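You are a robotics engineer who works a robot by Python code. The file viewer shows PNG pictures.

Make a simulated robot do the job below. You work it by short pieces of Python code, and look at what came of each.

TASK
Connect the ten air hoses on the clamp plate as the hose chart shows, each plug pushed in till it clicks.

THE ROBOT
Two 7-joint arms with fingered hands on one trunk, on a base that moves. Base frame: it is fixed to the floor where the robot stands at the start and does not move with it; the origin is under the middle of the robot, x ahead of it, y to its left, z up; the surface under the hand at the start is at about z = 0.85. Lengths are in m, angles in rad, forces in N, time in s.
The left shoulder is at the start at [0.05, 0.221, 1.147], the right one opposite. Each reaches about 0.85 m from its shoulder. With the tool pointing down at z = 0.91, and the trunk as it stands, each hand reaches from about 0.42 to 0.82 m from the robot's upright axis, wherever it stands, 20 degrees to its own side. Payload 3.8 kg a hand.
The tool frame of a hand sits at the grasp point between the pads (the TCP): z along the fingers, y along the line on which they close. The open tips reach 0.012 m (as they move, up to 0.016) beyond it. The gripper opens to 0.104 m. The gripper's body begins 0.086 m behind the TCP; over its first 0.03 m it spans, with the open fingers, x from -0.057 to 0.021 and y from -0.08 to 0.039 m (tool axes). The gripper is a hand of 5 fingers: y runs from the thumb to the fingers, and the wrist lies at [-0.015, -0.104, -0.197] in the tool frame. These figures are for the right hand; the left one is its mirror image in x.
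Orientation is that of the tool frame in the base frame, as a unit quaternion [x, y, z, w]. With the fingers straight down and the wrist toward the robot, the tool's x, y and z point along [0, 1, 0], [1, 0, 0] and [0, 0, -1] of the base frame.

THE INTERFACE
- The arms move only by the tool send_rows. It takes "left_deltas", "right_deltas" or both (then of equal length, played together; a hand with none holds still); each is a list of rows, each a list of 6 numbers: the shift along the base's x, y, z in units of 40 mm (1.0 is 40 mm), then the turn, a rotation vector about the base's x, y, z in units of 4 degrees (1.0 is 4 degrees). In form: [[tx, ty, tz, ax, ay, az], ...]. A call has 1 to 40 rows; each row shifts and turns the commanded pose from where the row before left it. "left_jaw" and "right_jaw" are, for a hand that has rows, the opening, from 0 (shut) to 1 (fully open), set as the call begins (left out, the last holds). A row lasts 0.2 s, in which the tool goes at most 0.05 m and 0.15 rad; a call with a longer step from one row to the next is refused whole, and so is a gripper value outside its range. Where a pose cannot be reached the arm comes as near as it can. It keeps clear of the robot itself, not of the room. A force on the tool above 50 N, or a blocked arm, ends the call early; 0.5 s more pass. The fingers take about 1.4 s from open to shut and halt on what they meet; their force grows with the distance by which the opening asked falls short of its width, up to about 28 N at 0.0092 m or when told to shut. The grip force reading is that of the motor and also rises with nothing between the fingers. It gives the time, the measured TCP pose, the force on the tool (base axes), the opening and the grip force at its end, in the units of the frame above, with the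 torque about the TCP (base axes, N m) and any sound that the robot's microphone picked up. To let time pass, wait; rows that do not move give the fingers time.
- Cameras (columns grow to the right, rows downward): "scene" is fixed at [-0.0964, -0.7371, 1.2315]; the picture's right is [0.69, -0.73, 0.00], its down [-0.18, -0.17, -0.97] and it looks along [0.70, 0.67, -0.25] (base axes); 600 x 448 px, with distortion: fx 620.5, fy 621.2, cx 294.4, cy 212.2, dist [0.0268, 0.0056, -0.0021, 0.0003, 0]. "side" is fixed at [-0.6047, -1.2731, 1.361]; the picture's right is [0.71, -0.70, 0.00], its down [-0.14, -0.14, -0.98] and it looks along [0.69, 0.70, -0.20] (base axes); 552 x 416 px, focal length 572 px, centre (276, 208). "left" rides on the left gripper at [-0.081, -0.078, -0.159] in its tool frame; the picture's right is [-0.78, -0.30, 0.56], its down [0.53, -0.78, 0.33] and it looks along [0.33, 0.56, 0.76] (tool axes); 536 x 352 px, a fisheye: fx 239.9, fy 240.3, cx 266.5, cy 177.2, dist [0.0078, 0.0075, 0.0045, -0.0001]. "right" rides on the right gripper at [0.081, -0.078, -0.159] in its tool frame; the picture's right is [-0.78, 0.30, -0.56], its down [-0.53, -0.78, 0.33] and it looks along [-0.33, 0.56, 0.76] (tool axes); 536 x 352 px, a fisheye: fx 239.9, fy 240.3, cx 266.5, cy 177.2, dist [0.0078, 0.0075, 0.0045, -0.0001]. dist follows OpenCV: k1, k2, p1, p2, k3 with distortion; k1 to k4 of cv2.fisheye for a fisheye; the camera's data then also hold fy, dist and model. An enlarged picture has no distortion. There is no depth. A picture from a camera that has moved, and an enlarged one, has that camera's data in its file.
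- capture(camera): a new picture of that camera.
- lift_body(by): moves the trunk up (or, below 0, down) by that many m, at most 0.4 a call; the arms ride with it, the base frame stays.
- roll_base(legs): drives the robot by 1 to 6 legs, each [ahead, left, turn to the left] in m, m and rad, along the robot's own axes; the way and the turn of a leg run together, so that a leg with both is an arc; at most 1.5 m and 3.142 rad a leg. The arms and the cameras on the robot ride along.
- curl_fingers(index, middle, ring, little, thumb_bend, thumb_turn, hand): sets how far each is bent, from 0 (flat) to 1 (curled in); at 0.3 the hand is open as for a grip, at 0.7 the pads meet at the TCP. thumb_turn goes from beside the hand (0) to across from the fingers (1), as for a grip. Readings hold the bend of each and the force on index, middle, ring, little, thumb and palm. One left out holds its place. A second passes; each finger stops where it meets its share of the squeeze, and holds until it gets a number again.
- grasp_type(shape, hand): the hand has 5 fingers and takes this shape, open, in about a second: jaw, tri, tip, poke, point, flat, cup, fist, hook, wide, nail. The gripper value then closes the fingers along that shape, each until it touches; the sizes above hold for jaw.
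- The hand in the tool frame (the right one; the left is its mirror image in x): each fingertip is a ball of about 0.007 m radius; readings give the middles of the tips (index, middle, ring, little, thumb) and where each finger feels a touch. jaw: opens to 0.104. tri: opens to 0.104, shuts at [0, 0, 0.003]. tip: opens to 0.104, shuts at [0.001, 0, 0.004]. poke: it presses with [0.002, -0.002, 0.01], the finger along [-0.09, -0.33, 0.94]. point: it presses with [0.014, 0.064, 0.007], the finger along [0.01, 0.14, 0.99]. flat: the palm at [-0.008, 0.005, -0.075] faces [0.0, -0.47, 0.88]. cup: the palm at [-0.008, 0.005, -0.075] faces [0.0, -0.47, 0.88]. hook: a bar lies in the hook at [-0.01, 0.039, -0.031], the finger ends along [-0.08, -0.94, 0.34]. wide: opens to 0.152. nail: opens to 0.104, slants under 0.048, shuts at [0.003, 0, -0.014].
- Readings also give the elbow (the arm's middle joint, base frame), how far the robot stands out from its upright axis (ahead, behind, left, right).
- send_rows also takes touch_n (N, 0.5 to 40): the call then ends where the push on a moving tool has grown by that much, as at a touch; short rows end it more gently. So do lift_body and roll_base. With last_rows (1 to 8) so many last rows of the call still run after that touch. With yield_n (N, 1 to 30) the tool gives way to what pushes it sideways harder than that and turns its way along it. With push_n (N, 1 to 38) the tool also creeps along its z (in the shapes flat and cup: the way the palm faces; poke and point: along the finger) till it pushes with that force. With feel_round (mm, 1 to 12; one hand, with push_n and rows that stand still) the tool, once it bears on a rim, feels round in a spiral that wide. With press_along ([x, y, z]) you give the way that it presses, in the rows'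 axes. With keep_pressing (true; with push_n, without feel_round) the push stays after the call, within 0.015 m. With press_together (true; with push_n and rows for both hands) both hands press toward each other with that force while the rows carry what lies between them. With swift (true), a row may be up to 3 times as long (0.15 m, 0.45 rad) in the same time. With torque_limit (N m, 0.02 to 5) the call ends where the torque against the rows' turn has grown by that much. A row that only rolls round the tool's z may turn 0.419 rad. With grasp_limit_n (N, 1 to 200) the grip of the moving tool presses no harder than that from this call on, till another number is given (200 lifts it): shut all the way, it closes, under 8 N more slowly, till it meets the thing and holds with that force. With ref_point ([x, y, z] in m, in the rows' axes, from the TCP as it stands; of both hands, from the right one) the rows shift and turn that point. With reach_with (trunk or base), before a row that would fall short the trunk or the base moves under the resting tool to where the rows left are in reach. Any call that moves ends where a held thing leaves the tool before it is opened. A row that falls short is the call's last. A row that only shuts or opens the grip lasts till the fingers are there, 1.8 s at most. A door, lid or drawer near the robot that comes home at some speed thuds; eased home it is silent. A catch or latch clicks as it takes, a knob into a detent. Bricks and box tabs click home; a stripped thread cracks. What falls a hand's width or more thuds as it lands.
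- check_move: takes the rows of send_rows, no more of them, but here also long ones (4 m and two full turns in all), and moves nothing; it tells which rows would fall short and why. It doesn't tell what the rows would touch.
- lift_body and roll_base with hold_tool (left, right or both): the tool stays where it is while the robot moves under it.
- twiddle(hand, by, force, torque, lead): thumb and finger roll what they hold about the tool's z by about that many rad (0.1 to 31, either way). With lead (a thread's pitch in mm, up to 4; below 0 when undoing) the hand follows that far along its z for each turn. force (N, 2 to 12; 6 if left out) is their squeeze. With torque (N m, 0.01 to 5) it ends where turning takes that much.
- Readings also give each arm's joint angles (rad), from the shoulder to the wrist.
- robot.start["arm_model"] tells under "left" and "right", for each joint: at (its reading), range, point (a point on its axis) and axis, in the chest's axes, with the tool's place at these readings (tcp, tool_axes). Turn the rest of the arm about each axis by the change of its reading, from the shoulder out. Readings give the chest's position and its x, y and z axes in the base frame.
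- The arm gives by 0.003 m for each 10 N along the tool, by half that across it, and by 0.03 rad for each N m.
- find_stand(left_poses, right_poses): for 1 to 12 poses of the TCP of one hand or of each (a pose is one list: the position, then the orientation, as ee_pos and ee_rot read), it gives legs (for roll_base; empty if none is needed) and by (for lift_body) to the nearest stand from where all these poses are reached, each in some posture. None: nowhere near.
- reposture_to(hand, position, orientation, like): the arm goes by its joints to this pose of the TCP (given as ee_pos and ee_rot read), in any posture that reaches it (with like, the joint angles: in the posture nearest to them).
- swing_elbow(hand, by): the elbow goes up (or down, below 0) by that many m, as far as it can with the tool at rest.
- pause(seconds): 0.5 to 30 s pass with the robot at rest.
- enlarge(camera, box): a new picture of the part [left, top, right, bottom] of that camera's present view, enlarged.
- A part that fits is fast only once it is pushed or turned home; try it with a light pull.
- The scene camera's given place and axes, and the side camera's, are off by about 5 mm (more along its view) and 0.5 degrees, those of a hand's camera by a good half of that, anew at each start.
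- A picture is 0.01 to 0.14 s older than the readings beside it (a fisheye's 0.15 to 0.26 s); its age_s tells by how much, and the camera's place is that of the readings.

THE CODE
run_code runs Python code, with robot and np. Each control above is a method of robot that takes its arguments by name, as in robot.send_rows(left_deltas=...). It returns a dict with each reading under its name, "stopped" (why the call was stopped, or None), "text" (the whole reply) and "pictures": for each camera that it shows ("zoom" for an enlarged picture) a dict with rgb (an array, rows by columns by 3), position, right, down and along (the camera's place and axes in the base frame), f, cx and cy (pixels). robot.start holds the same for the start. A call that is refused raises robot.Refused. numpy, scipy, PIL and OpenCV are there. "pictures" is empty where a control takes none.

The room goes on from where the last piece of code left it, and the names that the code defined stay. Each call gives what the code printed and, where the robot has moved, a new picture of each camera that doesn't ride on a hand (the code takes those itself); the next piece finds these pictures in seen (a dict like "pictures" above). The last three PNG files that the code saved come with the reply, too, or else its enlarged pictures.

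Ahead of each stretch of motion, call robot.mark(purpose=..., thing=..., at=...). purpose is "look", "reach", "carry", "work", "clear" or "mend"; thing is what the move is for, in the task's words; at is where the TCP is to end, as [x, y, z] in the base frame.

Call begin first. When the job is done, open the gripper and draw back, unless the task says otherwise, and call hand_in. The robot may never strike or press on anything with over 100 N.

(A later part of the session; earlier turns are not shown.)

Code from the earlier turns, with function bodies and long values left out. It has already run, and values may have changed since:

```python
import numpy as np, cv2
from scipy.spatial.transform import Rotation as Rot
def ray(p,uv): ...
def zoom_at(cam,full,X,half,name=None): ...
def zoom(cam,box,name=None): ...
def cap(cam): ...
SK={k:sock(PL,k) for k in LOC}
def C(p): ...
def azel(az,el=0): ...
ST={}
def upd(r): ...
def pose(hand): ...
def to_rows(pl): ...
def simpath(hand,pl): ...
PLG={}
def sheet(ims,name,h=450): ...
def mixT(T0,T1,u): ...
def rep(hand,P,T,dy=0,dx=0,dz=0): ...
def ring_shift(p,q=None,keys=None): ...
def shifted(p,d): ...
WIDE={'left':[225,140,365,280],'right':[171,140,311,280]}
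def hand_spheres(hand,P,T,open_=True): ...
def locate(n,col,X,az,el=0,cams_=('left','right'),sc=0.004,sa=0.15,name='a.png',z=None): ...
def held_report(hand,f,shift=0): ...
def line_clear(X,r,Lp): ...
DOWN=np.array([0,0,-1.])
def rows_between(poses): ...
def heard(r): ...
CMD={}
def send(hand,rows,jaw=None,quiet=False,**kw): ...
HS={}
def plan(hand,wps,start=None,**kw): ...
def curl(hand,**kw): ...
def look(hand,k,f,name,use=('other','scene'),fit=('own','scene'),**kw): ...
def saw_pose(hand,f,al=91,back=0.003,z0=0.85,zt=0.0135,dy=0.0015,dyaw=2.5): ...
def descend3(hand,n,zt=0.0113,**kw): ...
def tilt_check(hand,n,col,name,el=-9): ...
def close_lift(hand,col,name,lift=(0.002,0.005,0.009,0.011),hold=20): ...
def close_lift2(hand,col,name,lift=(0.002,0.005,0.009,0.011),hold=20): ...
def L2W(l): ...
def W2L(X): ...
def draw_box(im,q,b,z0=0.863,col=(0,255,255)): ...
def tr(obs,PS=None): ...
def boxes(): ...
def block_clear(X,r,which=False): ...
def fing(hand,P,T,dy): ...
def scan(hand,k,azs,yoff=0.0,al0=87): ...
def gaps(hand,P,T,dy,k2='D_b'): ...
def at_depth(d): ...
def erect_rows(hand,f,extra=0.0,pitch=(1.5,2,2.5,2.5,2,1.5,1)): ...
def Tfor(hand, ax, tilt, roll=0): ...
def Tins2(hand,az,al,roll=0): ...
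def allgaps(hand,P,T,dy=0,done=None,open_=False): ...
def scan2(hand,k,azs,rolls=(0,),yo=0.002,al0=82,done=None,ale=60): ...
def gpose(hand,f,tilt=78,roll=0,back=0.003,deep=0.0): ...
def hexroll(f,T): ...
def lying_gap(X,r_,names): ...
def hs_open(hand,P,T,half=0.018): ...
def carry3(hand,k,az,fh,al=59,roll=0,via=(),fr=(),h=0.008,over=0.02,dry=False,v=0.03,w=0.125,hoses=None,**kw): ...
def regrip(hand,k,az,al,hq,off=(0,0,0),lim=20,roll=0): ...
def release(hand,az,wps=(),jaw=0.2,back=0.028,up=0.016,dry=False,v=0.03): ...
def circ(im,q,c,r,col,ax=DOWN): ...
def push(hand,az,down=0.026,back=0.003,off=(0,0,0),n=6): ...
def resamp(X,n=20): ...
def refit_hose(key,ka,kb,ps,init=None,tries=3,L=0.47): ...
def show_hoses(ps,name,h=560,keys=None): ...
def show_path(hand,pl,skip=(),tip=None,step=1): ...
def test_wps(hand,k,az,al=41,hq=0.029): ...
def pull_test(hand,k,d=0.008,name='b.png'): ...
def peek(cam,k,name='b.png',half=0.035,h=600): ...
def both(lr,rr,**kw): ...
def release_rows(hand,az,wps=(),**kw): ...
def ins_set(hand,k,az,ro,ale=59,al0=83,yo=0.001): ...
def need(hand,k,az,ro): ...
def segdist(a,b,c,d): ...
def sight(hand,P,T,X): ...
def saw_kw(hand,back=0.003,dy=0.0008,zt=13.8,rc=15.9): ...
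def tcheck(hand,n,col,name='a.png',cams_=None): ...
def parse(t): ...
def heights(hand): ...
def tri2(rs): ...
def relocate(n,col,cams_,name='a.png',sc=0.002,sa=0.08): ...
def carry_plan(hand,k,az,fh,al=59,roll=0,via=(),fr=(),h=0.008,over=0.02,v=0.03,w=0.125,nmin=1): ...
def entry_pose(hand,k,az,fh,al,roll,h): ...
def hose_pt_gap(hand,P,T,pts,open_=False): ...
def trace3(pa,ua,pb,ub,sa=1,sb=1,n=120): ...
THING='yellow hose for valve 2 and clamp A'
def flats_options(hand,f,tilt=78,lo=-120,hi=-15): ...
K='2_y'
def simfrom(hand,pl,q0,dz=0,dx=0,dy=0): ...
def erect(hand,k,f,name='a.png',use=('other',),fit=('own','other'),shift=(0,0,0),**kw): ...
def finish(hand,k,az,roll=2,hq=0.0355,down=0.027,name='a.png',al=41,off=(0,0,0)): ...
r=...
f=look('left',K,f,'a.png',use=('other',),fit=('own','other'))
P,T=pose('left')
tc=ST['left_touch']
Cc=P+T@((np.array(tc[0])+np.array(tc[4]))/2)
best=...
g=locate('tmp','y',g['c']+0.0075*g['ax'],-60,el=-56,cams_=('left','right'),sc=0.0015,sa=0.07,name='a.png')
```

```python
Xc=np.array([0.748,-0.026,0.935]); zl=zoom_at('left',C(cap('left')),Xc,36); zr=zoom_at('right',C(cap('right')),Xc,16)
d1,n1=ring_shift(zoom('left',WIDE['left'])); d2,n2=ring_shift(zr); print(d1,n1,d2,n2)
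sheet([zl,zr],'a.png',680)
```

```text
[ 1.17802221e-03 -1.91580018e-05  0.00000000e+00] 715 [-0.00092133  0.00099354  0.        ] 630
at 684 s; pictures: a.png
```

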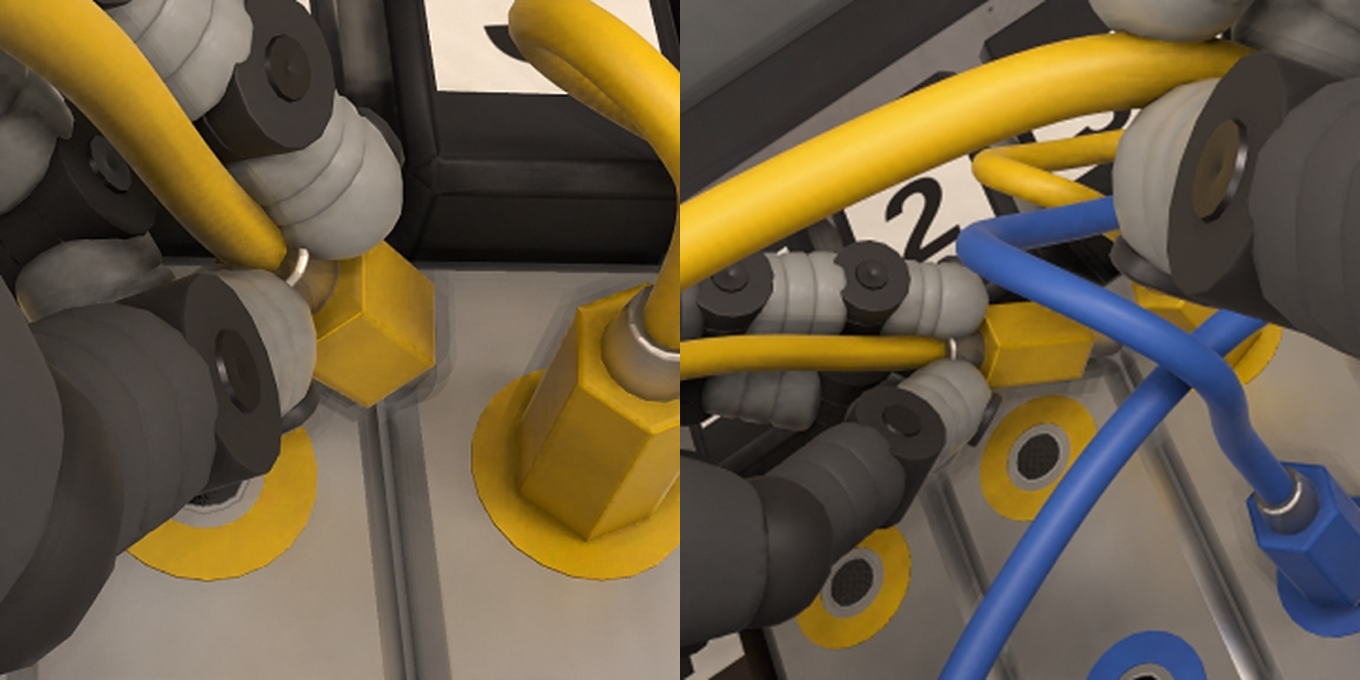

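```python
ql,qr=shifted(zl,d1),shifted(zr,d2); s=536/680
rl=lambda u:ray(ql,np.array(u)*s); rr_=lambda u:ray(qr,np.array(u)*s)
col_,e=tri2([rl((274,246)),rr_((272,349))]); print('collar',np.round((col_-SK[K])*1000,1),e)
nl=np.cross(rl((274,246))[1],rl((347,298))[1]); nr=np.cross(rr_((272,349))[1],rr_((440,335))[1]); ax=np.cross(nl,nr); ax/=np.linalg.norm(ax); ax*=-np.sign(ax[2]); print(ax,np.degrees(np.arccos(-ax[2])))
# corner-based: hex edge (360,313)-(433,365) in L is (317,350)-(410,340) in R
a_,e1=tri2([rl((360,313)),rr_((318,350))]); b_,e2=tri2([rl((433,365)),rr_((411,340))]); print(np.round((a_-SK[K])*1000,1),np.round((b_-SK[K])*1000,1),e1,e2,np.linalg.norm(b_-a_),(b_-a_)/np.linalg.norm(b_-a_))
print('tip',np.round((col_+0.0485*ax-SK[K])*1000,1))
```

```text
collar [ 4.1 -2.4 37.8] [0.0005437607612511486, 0.0005437607612513792]
[ 0.14622824 -0.58350486 -0.79883627] 36.980882889843805
[ -2.3 -10.5  38.1] [  4.1 -21.9  17.5] [0.00010793070039142324, 0.00010793070039135916] [0.00016571433158906322, 0.00016571433158923195] 0.024416220680051795 [ 0.26075899 -0.46856555 -0.84406817]
tip [ 11.2 -30.7  -1. ]
at 684 s; pictures: none, as the robot has not moved
```

```python
P,T=pose('left'); g['c']=SK[K]+np.array([6.3,-10.2,24.8])/1000; g['ax']=np.array([0.265,-0.461,-0.847]); g['ax']/=np.linalg.norm(g['ax']); held_report('left',g)
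rv=np.cross(g['ax'],DOWN); rv=rv/np.linalg.norm(rv)*np.arccos(-g['ax'][2])*0.9; T2=Rot.from_rotvec(rv).as_matrix()@T; tipt=g['ct']+0.0293*g['at']
tip0=P+T@tipt; P2=SK[K]+[0,0,0.004]-T2@tipt
ps=[CMD['left'],(P+[0,0,0.003],T)]
for s_ in (0.2,0.45,0.7,0.9,1.0):
    Ts=mixT(T,T2,s_); ps.append(((tip0+[0,0,0.005])*(1-s_)+s_*(SK[K]+[0,0,0.004])-Ts@tipt,Ts))
print(np.degrees(np.arccos(-T2[2,2])),np.round(P2,3),rep('left',P2,T2)); Xs,rs=hand_spheres('left',P2,T2,open_=False); print(allgaps('left',P2,T2),[int(1000*line_clear(Xs,rs,HS[k_])) for k_ in('4Bb','4By','3Db')])
camL=P2+T2@np.array([-0.081,-0.078,-0.159]); print('cam',np.round(camL,3),np.linalg.norm(camL-pose('right')[0]))
rows=rows_between(ps); print(robot.check_move(left_deltas=rows)['text'][:200])
```

```text
held: centre [-1.6  3.3 21.3] tilt 11.7 side 4.4 alts [(12.3, [0.0, 0.0, 0.0]), (12.2, [0.0, 0.0, 0.1]), (11.5, [0.1, -0.0, -0.1]), (-3.6, [0.1, -0.7, -0.6])]
15.299862041568769 [ 0.738 -0.007  0.965] ([1.67, -0.21, -1.33, 0.44, 0.95, -1.13, 1.13], 0.19, [0.35, 0.2, 1.14])
[32 45 38 35] [29, 27, 12]
cam [ 0.687 -0.064  1.145] 0.11908015292616388
every row is in reach
left fingertips at the last pose, as now bent (base frame): [[0.746, -0.019, 0.964], [0.732, 0.001, 0.962], [0.722, 0.031, 1.023], [0.717, 0.043, 1.025], [0.732, -0.01, 0.964]]
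at 684 s; pictures: scene, side
```

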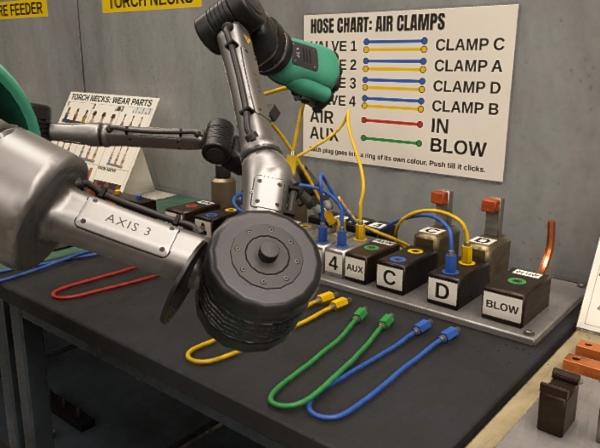

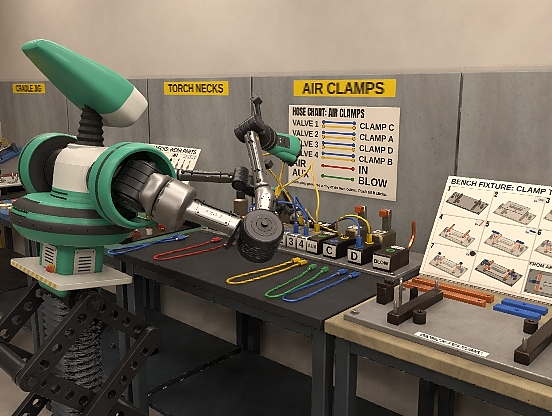

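```python
rv=np.cross(g['ax'],DOWN); rv=rv/np.linalg.norm(rv)*np.radians(19); T2=Rot.from_rotvec(rv).as_matrix()@T
ps=[CMD['left'],(P+[0,0,0.003],T)]
for s_ in (0.25,0.55,0.85,1.0):
    Ts=mixT(T,T2,s_); ps.append(((tip0+[0,0,0.005])*(1-s_)+s_*(SK[K]+[0,0,0.0035])-Ts@tipt,Ts))
robot.mark(purpose='mend',thing=THING,at=list(map(float,ps[-1][0])))
r=send('left',rows_between(ps)); print(r.get('left_touch'),r['left_joint angles'])
f=look('left',K,g,'a.png',use=('other',),fit=('own','other'),sc=0.002,sa=0.1); sheet([peek('right',K,name=None)],'b.png',550)
```

```text
t=685.2 ee_pos=[0.731, 0.0003, 0.9616] wrist_force=[-0.4, 0.4, -0.4] finger forces=[2.9, 0.0, 0.0, 0.0, 0.1, 0.1] tips [[-11.9, 6.6, 4.9], [10.1, 0.0, 2.2], [1.5, -4.0, 1.8]] 
[[-0.0073, 0.0065, 0.003], None, None, None, None] [1.679, 0.089, -1.538, 0.913, 1.051, -1.002, 1.431]
held: centre [-1.3  2.5 25.3] tilt 8.4 side 8.7 alts [(-4.8, [0.0, 0.0, 0.0]), (-6.7, [0.0, -0.1, 0.2])]
own shift [0.3 0.1] 860 other [-0.5  1.9] 880 | tip - socket (mm) [-1.8 -1.9  1.6] lean (deg) [ 11.5 -12.8]
at 685 s; pictures: scene, side, a.png, b.png
```

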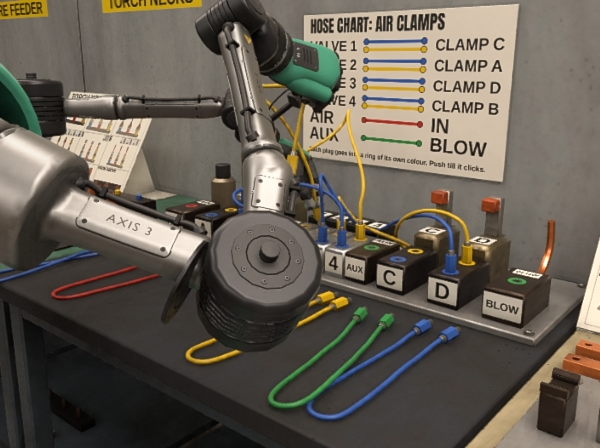

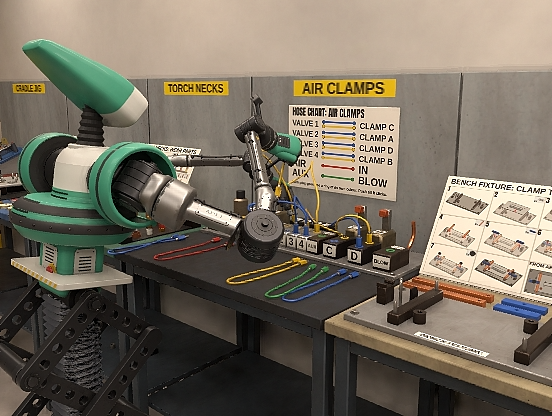

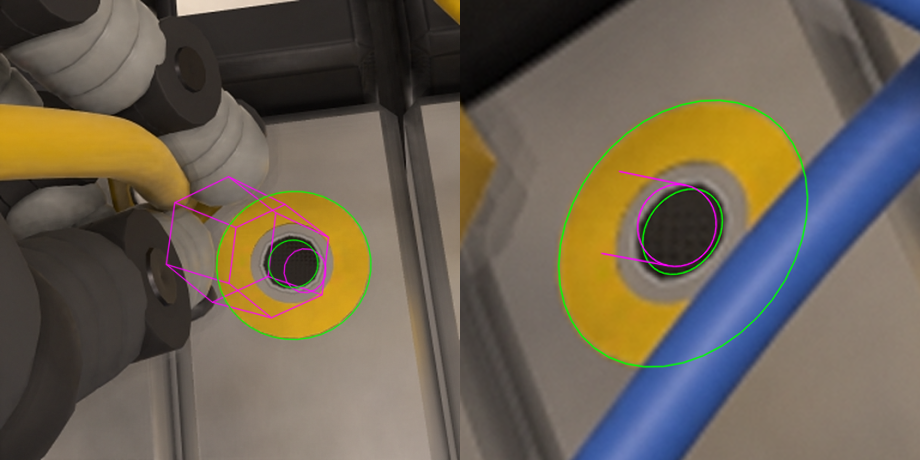

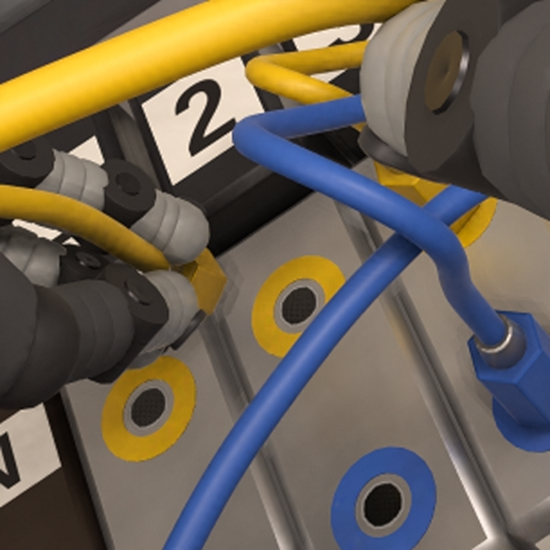

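```python
P,T=pose('left'); Xc=P+[0,0,-0.02]; pl=cap('left'); pr=cap('right'); S1=cap('scene')
zl=zoom_at('left',C(pl),Xc,45); zr=zoom_at('right',C(pr),Xc,20); sheet([zl,zr],'a.png',660); sheet([zoom_at('scene',C(S1),Xc,40),zoom_at('side',C(cap('side')),Xc,34)],'b.png',450)
```

```text
at 685 s; pictures: a.png, b.png
```

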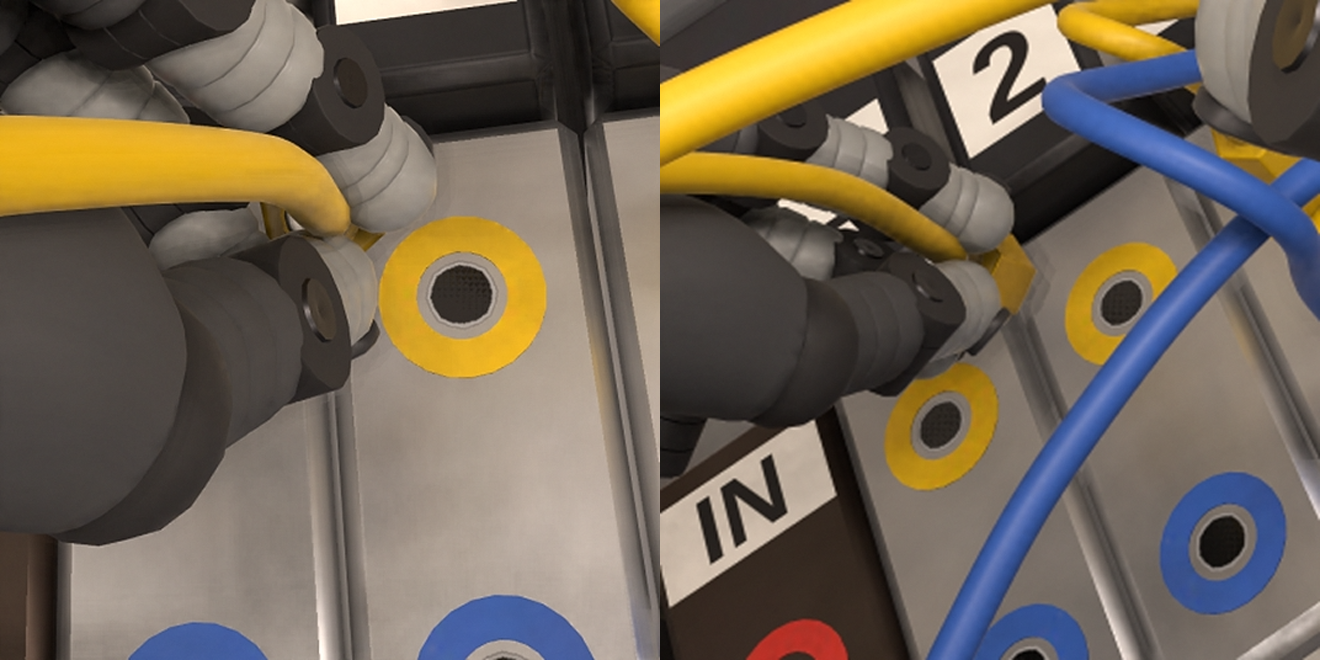

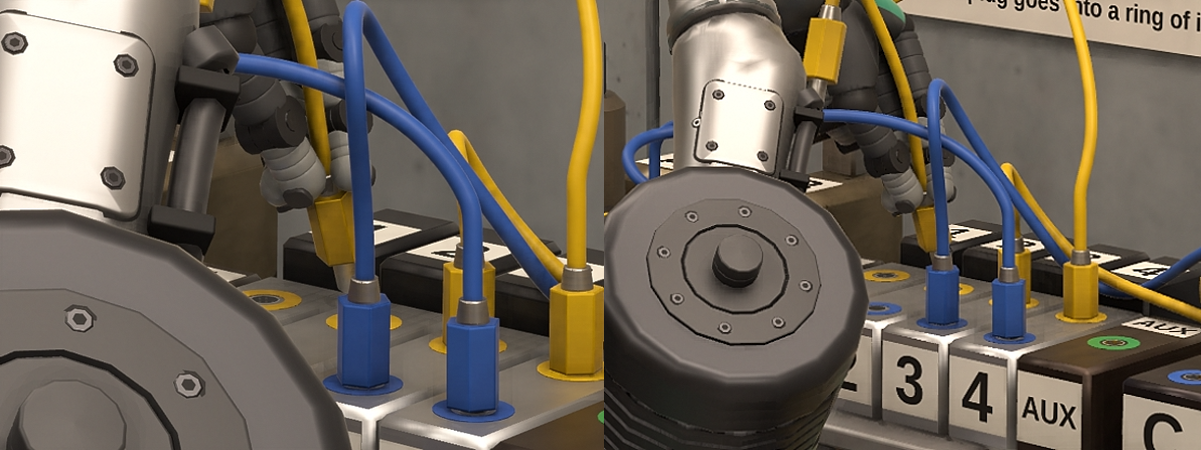

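```python
Q0=P+T@np.array([-0.004,0.001,0.004]); best=None; D1=cap('side')
for az_,el_ in((35,-62),(20,-72),(45,-52)):
    ax=azel(az_,el_); g2=locate('tmp','y',Q0+0.021*ax,az_,el=el_,cams_=('right','scene','side'),sc=0.003,sa=0.12,name='a.png')
    if best is None or g2['score']>best['score']: best=g2
PLG['tmp']=best; g2=relocate('tmp','y',('right','scene','side'),sc=0.001,sa=0.04); print(np.round((g2['tip']-SK[K])*1000,1),g2['ax'],np.round((Q0-SK[K])*1000,1))
```

```text
tmp [0.7464 0.0013 0.9427] az 15.8 el -67.6 roll 24 cost -29.9 
[(29.9, [0.0, 0.0, 0.0]), (29.8, [0.0, 0.0, 0.0]), (29.4, [0.0, 0.0, 0.0]), (-0.7, [-1.2, -1.0, 0.4])]
tmp [ 0.7437 -0.0013  0.9437] az 16.1 el -68.4 roll 26 cost -29.0 
[(29.0, [0.0, 0.0, 0.0]), (28.8, [-0.0, 0.0, 0.0]), (28.2, [-0.1, -0.1, 0.1]), (27.7, [-0.0, -0.0, 0.1])]
tmp [7.455e-01 3.000e-04 9.428e-01] az 23.3 el -62.6 roll 21 cost -23.2 
[(23.2, [0.0, 0.0, 0.0]), (22.0, [-0.7, -1.1, -0.9]), (19.9, [-0.2, -0.8, -0.6]), (19.6, [0.1, 0.1, 0.1])]
tmp [0.7466 0.0012 0.9427] az 15.3 el -68.5 roll 26 cost -33.8 
[(33.8, [0.0, 0.0, 0.0]), (33.5, [0.0, 0.0, 0.0]), (33.3, [0.0, 0.0, 0.0]), (33.0, [0.0, 0.1, 0.1])]
[12.9 18.3  5.9] [ 0.353071    0.0963074  -0.93062654] [-9.7 10.  47.9]
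at 685 s; pictures: a.png
```

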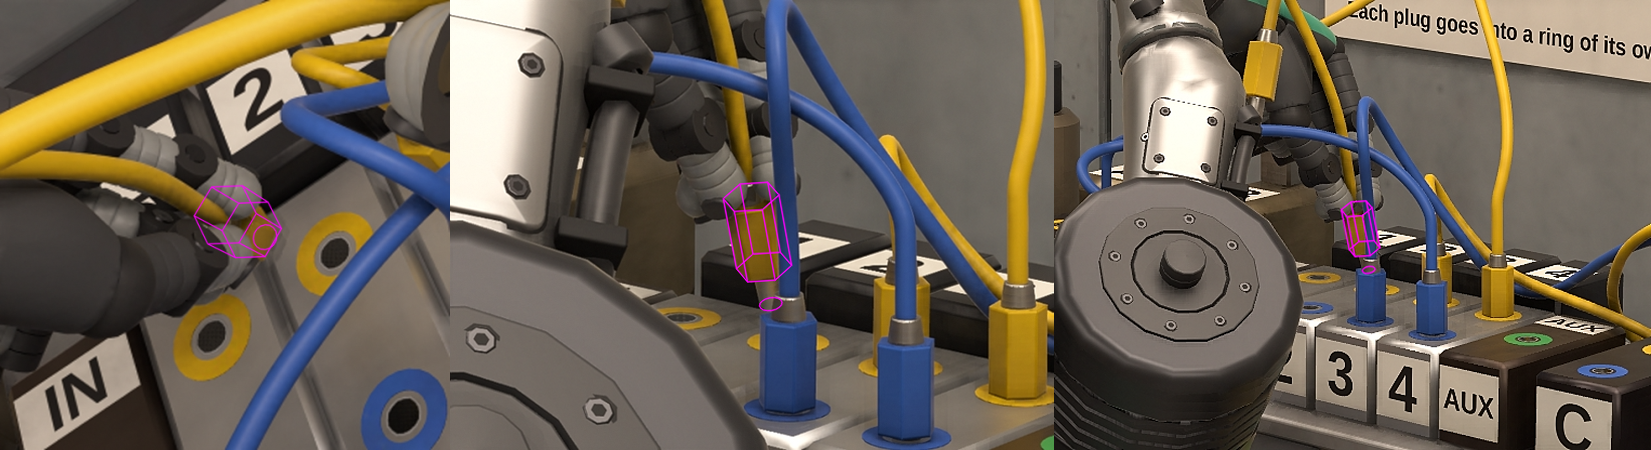

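```python
d=np.array([-0.0110,-0.0168,-0.002])
robot.mark(purpose='mend',thing=THING,at=list(map(float,P+d)))
r=send('left',[[*map(float,d/3/0.04),0,0,0]]*3); print(r.get('left_touch'))
S1=cap('scene'); D1=cap('side'); PLG['tmp']['c']=PLG['tmp']['c']+d
g2=relocate('tmp','y',('right','scene','side'),sc=0.002,sa=0.06); print(np.round((g2['tip']-SK[K])*1000,1),g2['ax'])
Xc=SK[K]+[0,0,0.015]; sheet([zoom_at('left',C(cap('left')),Xc,36),zoom_at('right',C(cap('right')),Xc,16)],'b.png',600)
```

```text
t=686.9 ee_pos=[0.7219, -0.0166, 0.9604] wrist_force=[-0.1, -0.6, 0.1] finger forces=[2.6, 0.0, 0.1, 0.1, 0.0, 0.0] tips [[-8.8, 4.9, 5.6], [10.0, -1.1, 1.1], [-0.3, -2.9, 1.9]] 
[[-0.0054, 0.0073, 0.0032], None, None, None, None]
tmp [ 0.7351 -0.0126  0.9431] az 30.7 el -61.3 roll 23 cost -14.6 
[(14.6, [0.0, 0.0, 0.0]), (13.5, [-0.3, -0.0, -0.2]), (13.4, [-0.1, 0.0, -0.1]), (13.1, [-0.0, -0.0, -0.4])]
[3.  8.5 7.7] [ 0.41311568  0.24557835 -0.87694168]
at 687 s; pictures: scene, side, a.png, b.png
```

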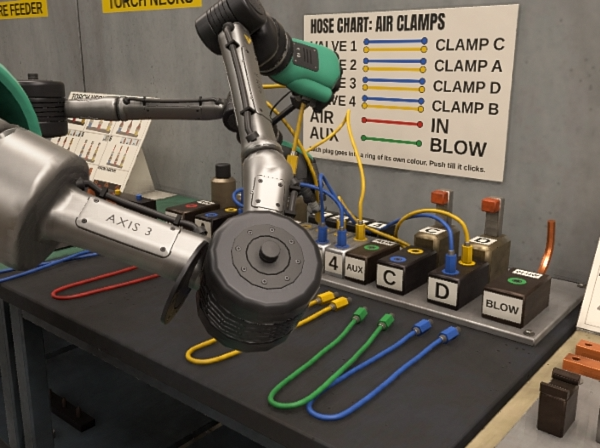

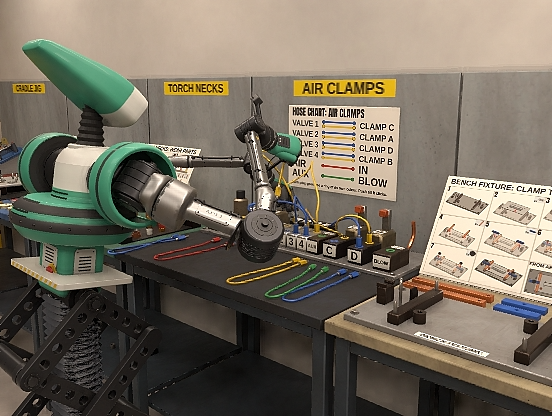

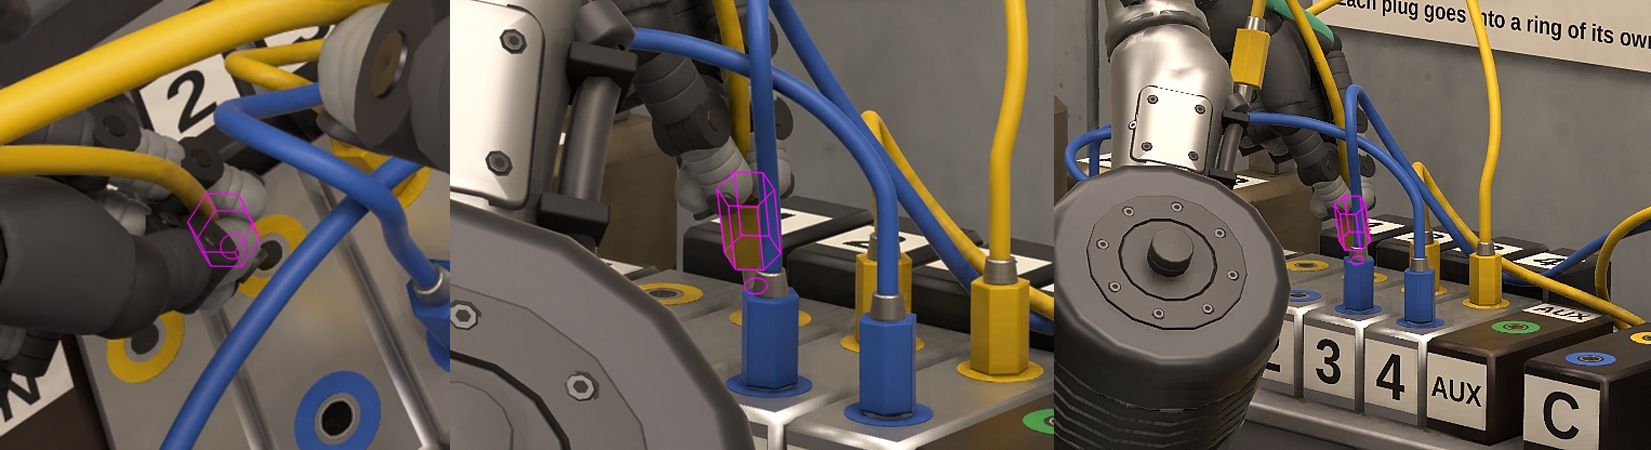

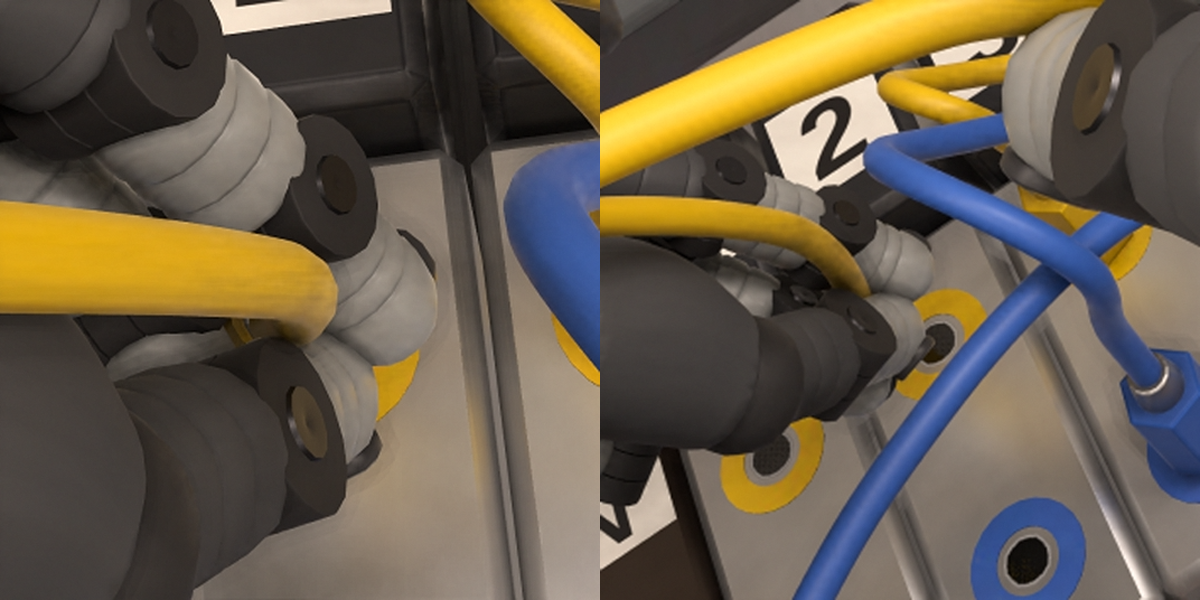

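```python
pr=cap('right'); Xc=np.array([0.64,0.0,1.11])
sheet([zoom_at('right',C(pr),Xc,110),zoom_at('scene',C(S1),Xc,75)],'a.png',560); sheet([cap('left')],'b.png',500)
```

```text
at 687 s; pictures: a.png, b.png
```

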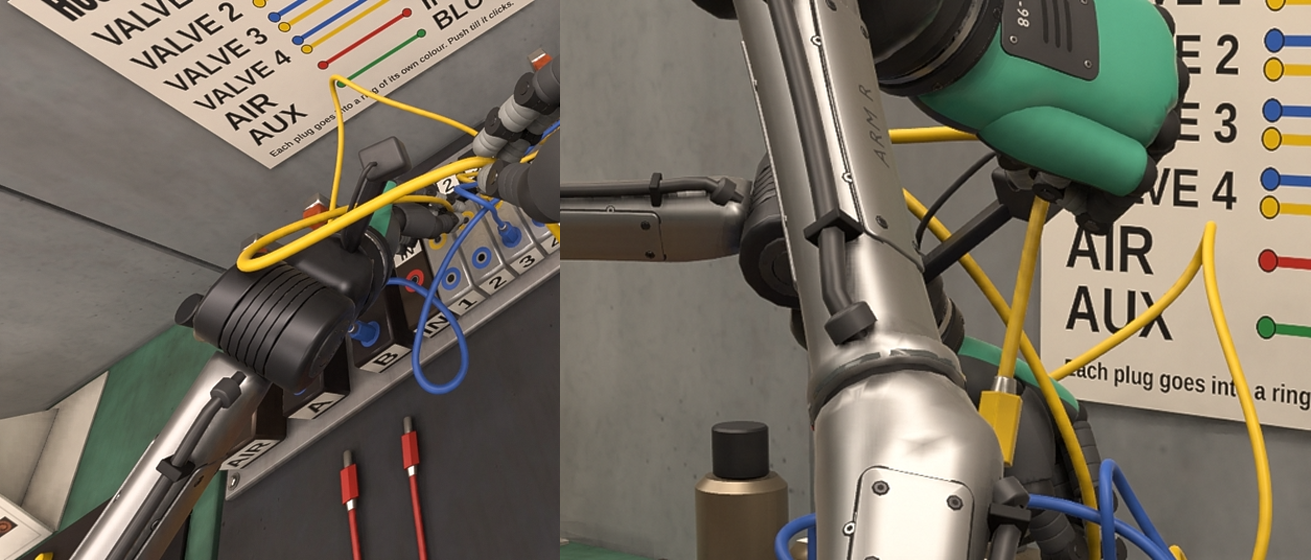

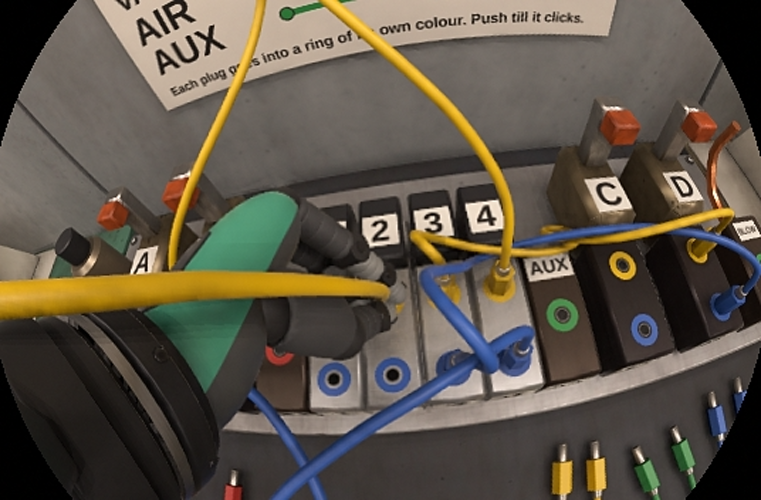

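```python
P,T=pose('left'); TL=Tins2('left',-60,70,0); PLe=np.array([0.568,0.176,1.046])
plL=plan('left',[(P+[0.008,0.01,0.06],mixT(T,TL,0.15)),(np.array([0.70,0.06,1.125]),mixT(T,TL,0.5)),(np.array([0.60,0.16,1.11]),mixT(T,TL,0.85)),(PLe,TL,0.012)],v=0.022,w=0.1)
n_=len(plL[0]); TR2=Tins2('right',60,72,0)
plR=plan('right',[(np.array([0.565,-0.10,1.27]),mixT(pose('right')[1],TR2,0.3)),(np.array([0.54,0.03,1.34]),mixT(pose('right')[1],TR2,0.8)),(np.array([0.5322,0.0963,1.335]),TR2)],v=0.022,nmin=n_)
print(n_,len(plR[0]),[round(float(np.linalg.norm(a[0]-b[0])),2) for a,b in zip(plL[0],plR[0])])
print([round(float(np.linalg.norm(a[0]+a[1]@np.array([-0.081,-0.078,-0.159])-b[0])),2) for a,b in zip(plL[0],plR[0])])
o=simpath('left',plL); print(np.round(o[-1][0],2),max(x[1] for x in o))
lr,rr=to_rows(plL),to_rows(plR); n=max(len(lr),len(rr)); lr+= [[0]*6]*(n-len(lr)); rr+=[[0]*6]*(n-len(rr))
cm=robot.check_move(left_deltas=lr,right_deltas=rr)['text']; print(cm[:200])
if 'fall short' not in cm:
    robot.mark(purpose='mend',thing=THING,at=list(map(float,PLe)))
    r=both(lr,rr); print(r['left_joint angles'],r['chest position'],r.get('left_touch'))
    S1=cap('scene'); D1=cap('side'); pl=cap('left'); sheet([pl,cap('right')],'a.png',450); sheet([zoom_at('scene',C(S1),PLe-[0,0,0.02],40),zoom_at('left',C(pl),PLe-[0,0,0.02],45)],'b.png',450)
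```

```text
24 24 [0.27, 0.27, 0.27, 0.27, 0.27, 0.27, 0.27, 0.27, 0.26, 0.25, 0.25, 0.25, 0.26, 0.26, 0.26, 0.27, 0.27, 0.28, 0.29, 0.29, 0.29, 0.3, 0.3, 0.3]
[0.11, 0.11, 0.12, 0.12, 0.13, 0.14, 0.15, 0.16, 0.16, 0.17, 0.17, 0.18, 0.19, 0.2, 0.21, 0.22, 0.23, 0.23, 0.23, 0.23, 0.23, 0.23, 0.23, 0.23]
[ 1.29  1.24 -1.29  2.27  0.26 -0.68  2.58] 4.8955462184182495e-05
every row is in reach
left fingertips at the last pose, as now bent (base frame): [[0.575, 0.171, 1.053], [0.564, 0.176, 1.037], [0.528, 0.234, 1.046], [0.523, 0.241, 1.036], [0.565, 0.172, 1.046]]
ri
t=692.2 ee_pos=[0.5665, 0.1768, 1.0454] wrist_force=[-0.8, 0.1, 0.8] finger forces=[0.5, 0.2, 0.1, 0.0, 0.0, 0.2] tips [[-11.4, 5.2, 5.6], [8.7, -5.0, 1.3], [-2.2, -2.6, 2.3]] 
t=692.2 ee_pos=[0.5327, 0.098, 1.3339] wrist_force=[0.5, 0.0, 0.1] finger forces=[0.0, 0.0, 0.1, 0.0, 0.0, 0.0] tips [[8.2, 4.1, 4.8], [-5.9, 6.4, 6.4], [0.2, -10.8, 3.9]] 
[1.314, 1.248, -1.309, 2.278, 0.264, -0.686, 2.585] [0.0303, 0.0621, 1.1537] [[-0.0061, 0.0086, 0.0038], None, None, None, None]
at 692 s; pictures: scene, side, a.png, b.png
```

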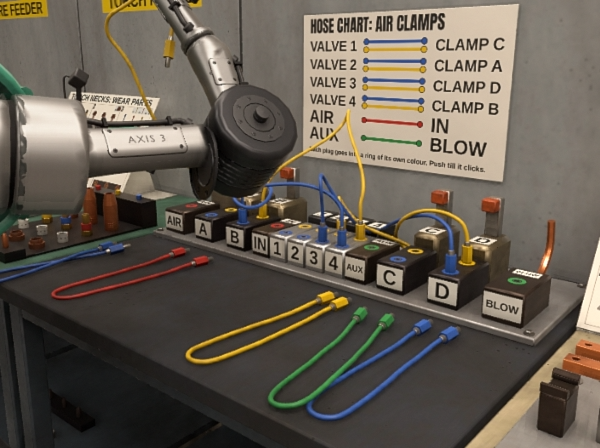

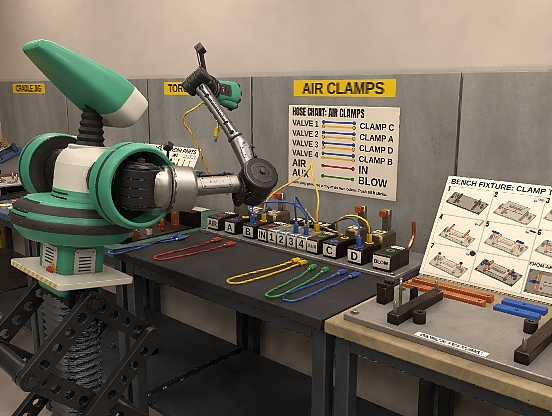

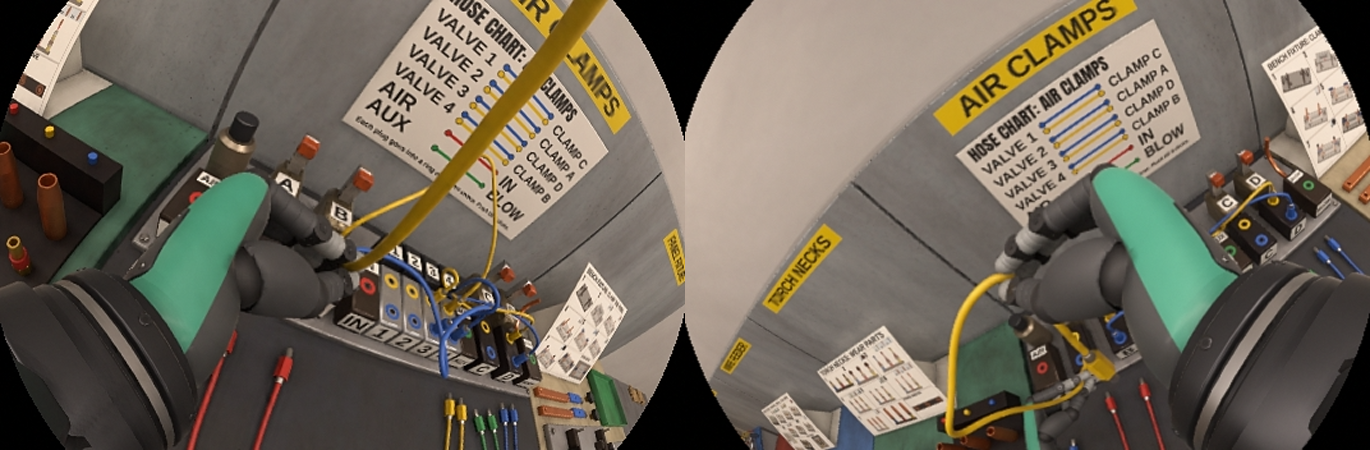

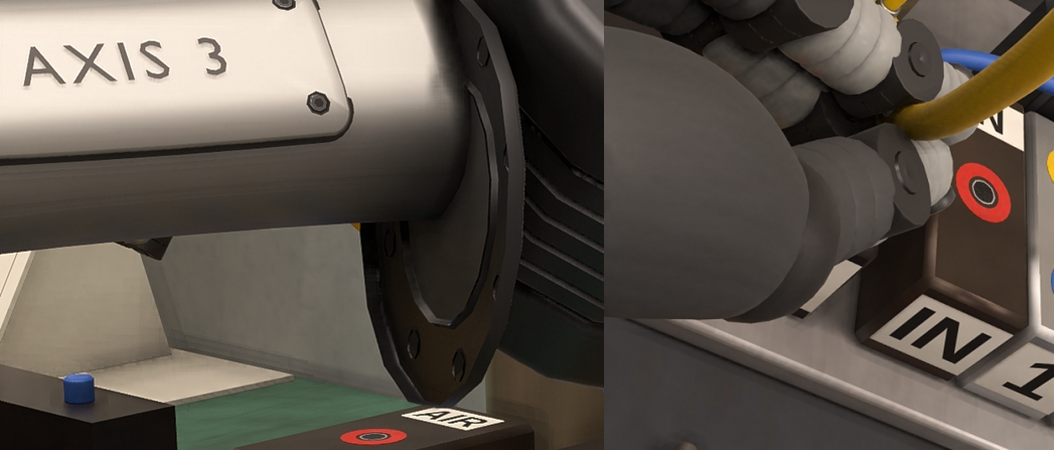

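```python
P,T=pose('left'); ce=np.array([0.568,0.175,1.0153]); Tg=Tins2('left',-62,82,0); Pg=ce-Tg@np.array([0.002,0,0.0035])
rows=[[0]*6]*3+to_rows(plan('left',[(Pg,Tg)],v=0.008,w=0.06)); o=simpath('left',plan('left',[(Pg,Tg)],v=0.008,w=0.06)); print(np.round(o[-1][0],2))
r=send('left',rows,jaw=0.24,grasp_limit_n=200); print(r['left_joint angles'],r['chest position'])
_=cap('side'); pl=cap('left'); pr=cap('right'); sheet([zoom_at('left',C(pl),ce,50),zoom_at('right',C(pr),ce,25)],'b.png',500)
```

```text
[ 0.89  1.21 -1.07  2.2  -0.28 -0.5   3.  ]
t=695.2 ee_pos=[0.5674, 0.178, 1.0199] wrist_force=[0.0, -0.1, -0.4] finger forces=[3.9, 6.3, 0.0, 0.1, 0.0, 0.1] tips [[-8.4, 18.1, 4.0], [9.0, 20.4, 3.7], [-0.1, -19.9, 2.5]] 
[0.948, 1.225, -1.127, 2.21, -0.288, -0.506, 3.03] [0.0301, 0.0621, 1.1537]
at 696 s; pictures: scene, side, b.png
```

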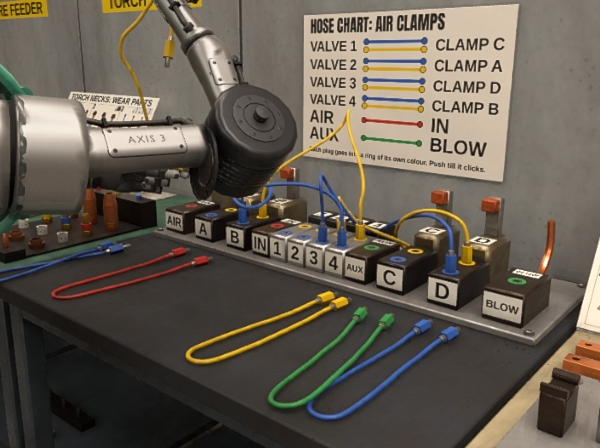

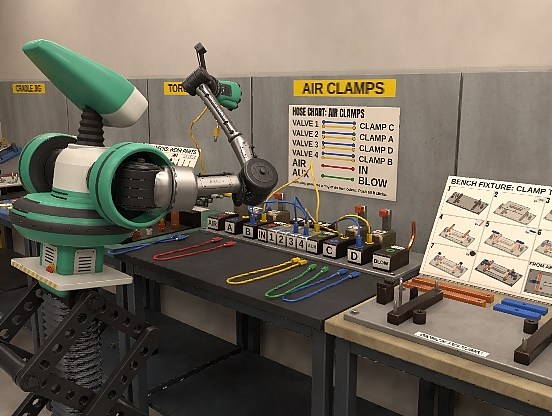

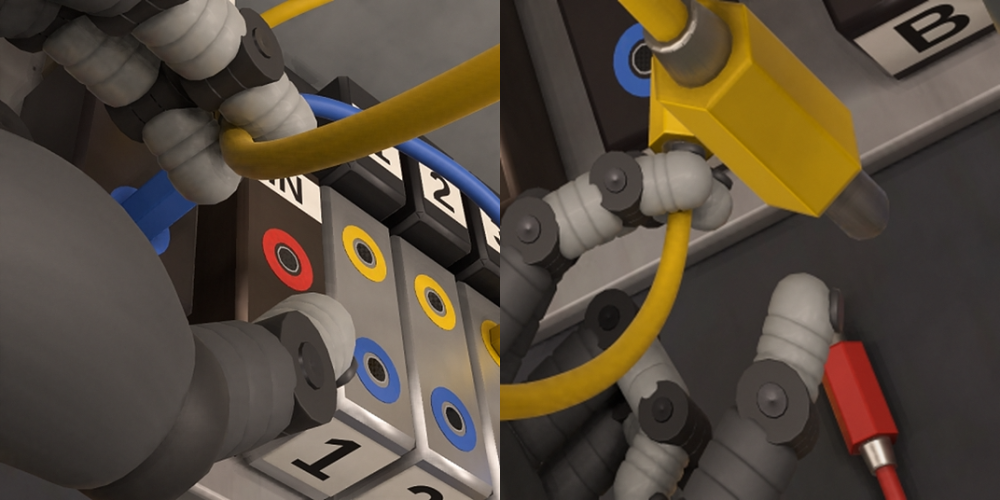

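```python
r=curl('left',middle=0.33)
_=cap('side'); pl=cap('left'); pr=cap('right'); sheet([zoom_at('left',C(pl),ce,60),zoom_at('right',C(pr),ce,30)],'b.png',500)
```

```text
t=696.9 [0.63, 0.29, 0.95, 0.96, 0.59, 1.0] [[-7.0, 17.8, 3.0], [8.2, 61.2, 4.0], [24.8, -7.6, -55.2], [-0.2, -21.1, 3.1]] [0.0, 0.1, 0.4, 0.0, 0.1, 0.0]
at 697 s; pictures: scene, side, b.png
```

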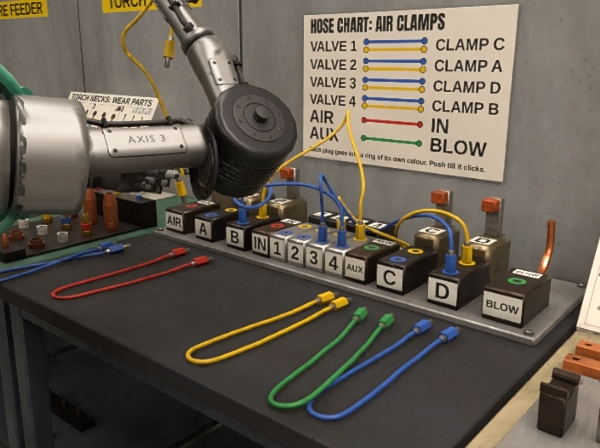

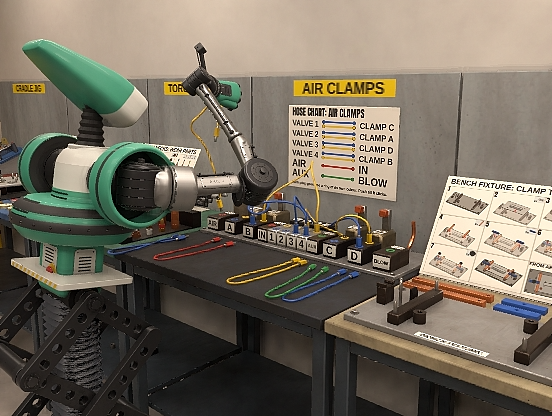

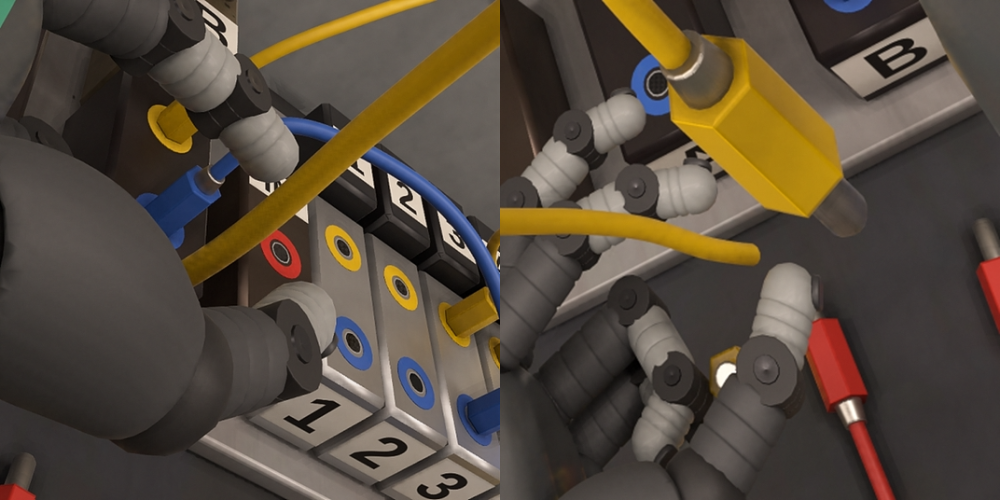

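```python
r=upd(robot.pause(seconds=1.5)); r=send('left',[[0]*6]*6,jaw=0.24); r=upd(robot.pause(seconds=2.0))
S1=cap('scene'); pl=cap('left'); pr=cap('right'); sheet([zoom_at('left',C(pl),ce,60),zoom_at('right',C(pr),ce,30),zoom_at('scene',C(S1),ce,40)],'b.png',440)
```

```text
t=702.4 ee_pos=[0.5673, 0.1777, 1.0198] wrist_force=[-0.3, 0.4, 0.6] finger forces=[0.1, 0.1, 0.1, 0.0, 0.0, 0.0] tips [[-8.4, 16.1, 4.0], [9.5, 19.9, 2.9], [-0.7, -15.5, 1.7]]
at 705 s; pictures: scene, side, b.png
```

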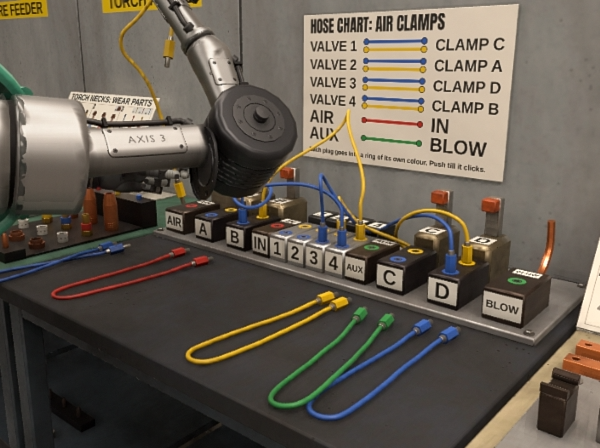

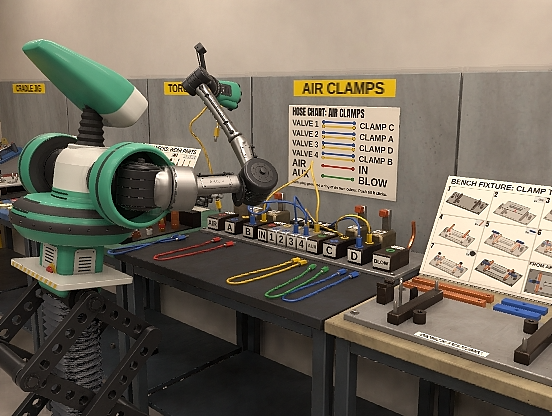

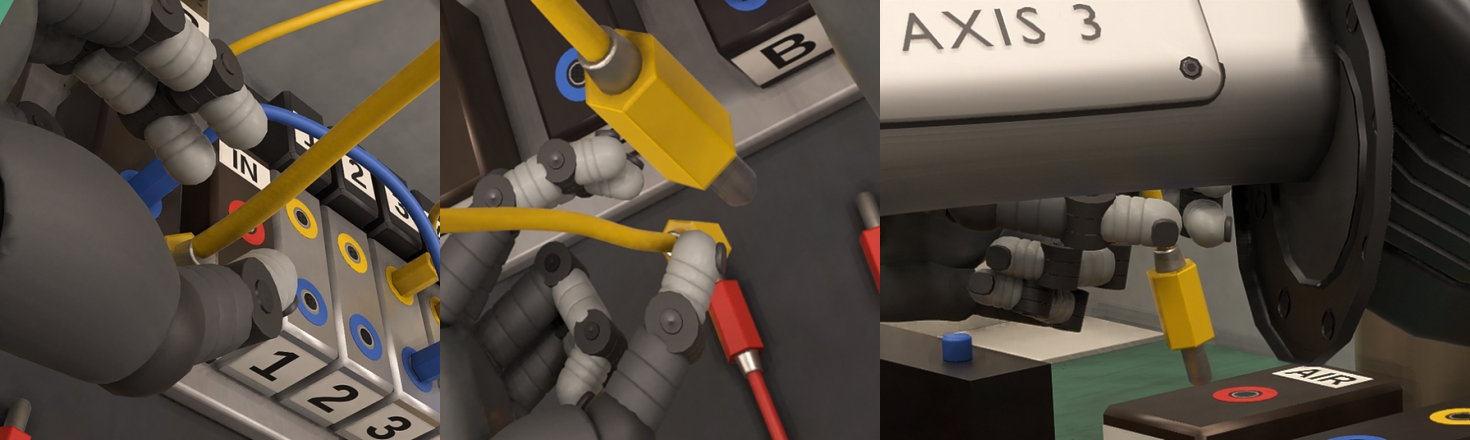

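```python
D1=cap('side'); f=locate('y2b','y',[0.565,0.176,0.991],-50,el=-78,cams_=('scene','right','side'),sc=0.004,sa=0.15,name='a.png')
f=relocate('y2b','y',('scene','right','side'),sc=0.002,sa=0.08); P,T=pose('left'); print('in tool',np.round(T.T@(f['c']-P)*1000,1),round(hexroll(f,T)),np.round(T.T@f['ax'],2))
for o_ in flats_options('left',f,lo=-130,hi=0): print(o_)
```

```text
y2b [0.5653 0.1745 0.9887] az 0.4 el -75.9 roll 30 cost -69.2 
[(69.2, [0.0, 0.0, 0.0]), (68.8, [0.1, 0.1, 0.0]), (67.4, [0.2, 0.2, 0.1]), (15.4, [-0.9, -1.5, -0.1])]
y2b [0.5648 0.1738 0.9889] az -0.9 el -76.1 roll 30 cost -66.2 
[(66.2, [0.0, 0.0, 0.0]), (65.9, [-1.3, -1.6, 0.4]), (65.1, [-1.1, -1.5, 0.5]), (46.7, [-0.2, -0.4, -0.2])]
in tool [30.3 -4.1  6.5] 28 [0.95 0.21 0.25]
(61.0, -117, 72, ([1.43, 0.92, -1.53, 1.32, -0.13, 0.98, 2.59], 0.41, [0.26, 0.5, 1.09]))
(121.0, -58, 85, ([0.11, 0.62, -0.28, 2.14, -0.04, -0.27, 1.98], 0.38, [0.09, 0.45, 0.91]))
at 705 s; pictures: a.png
```

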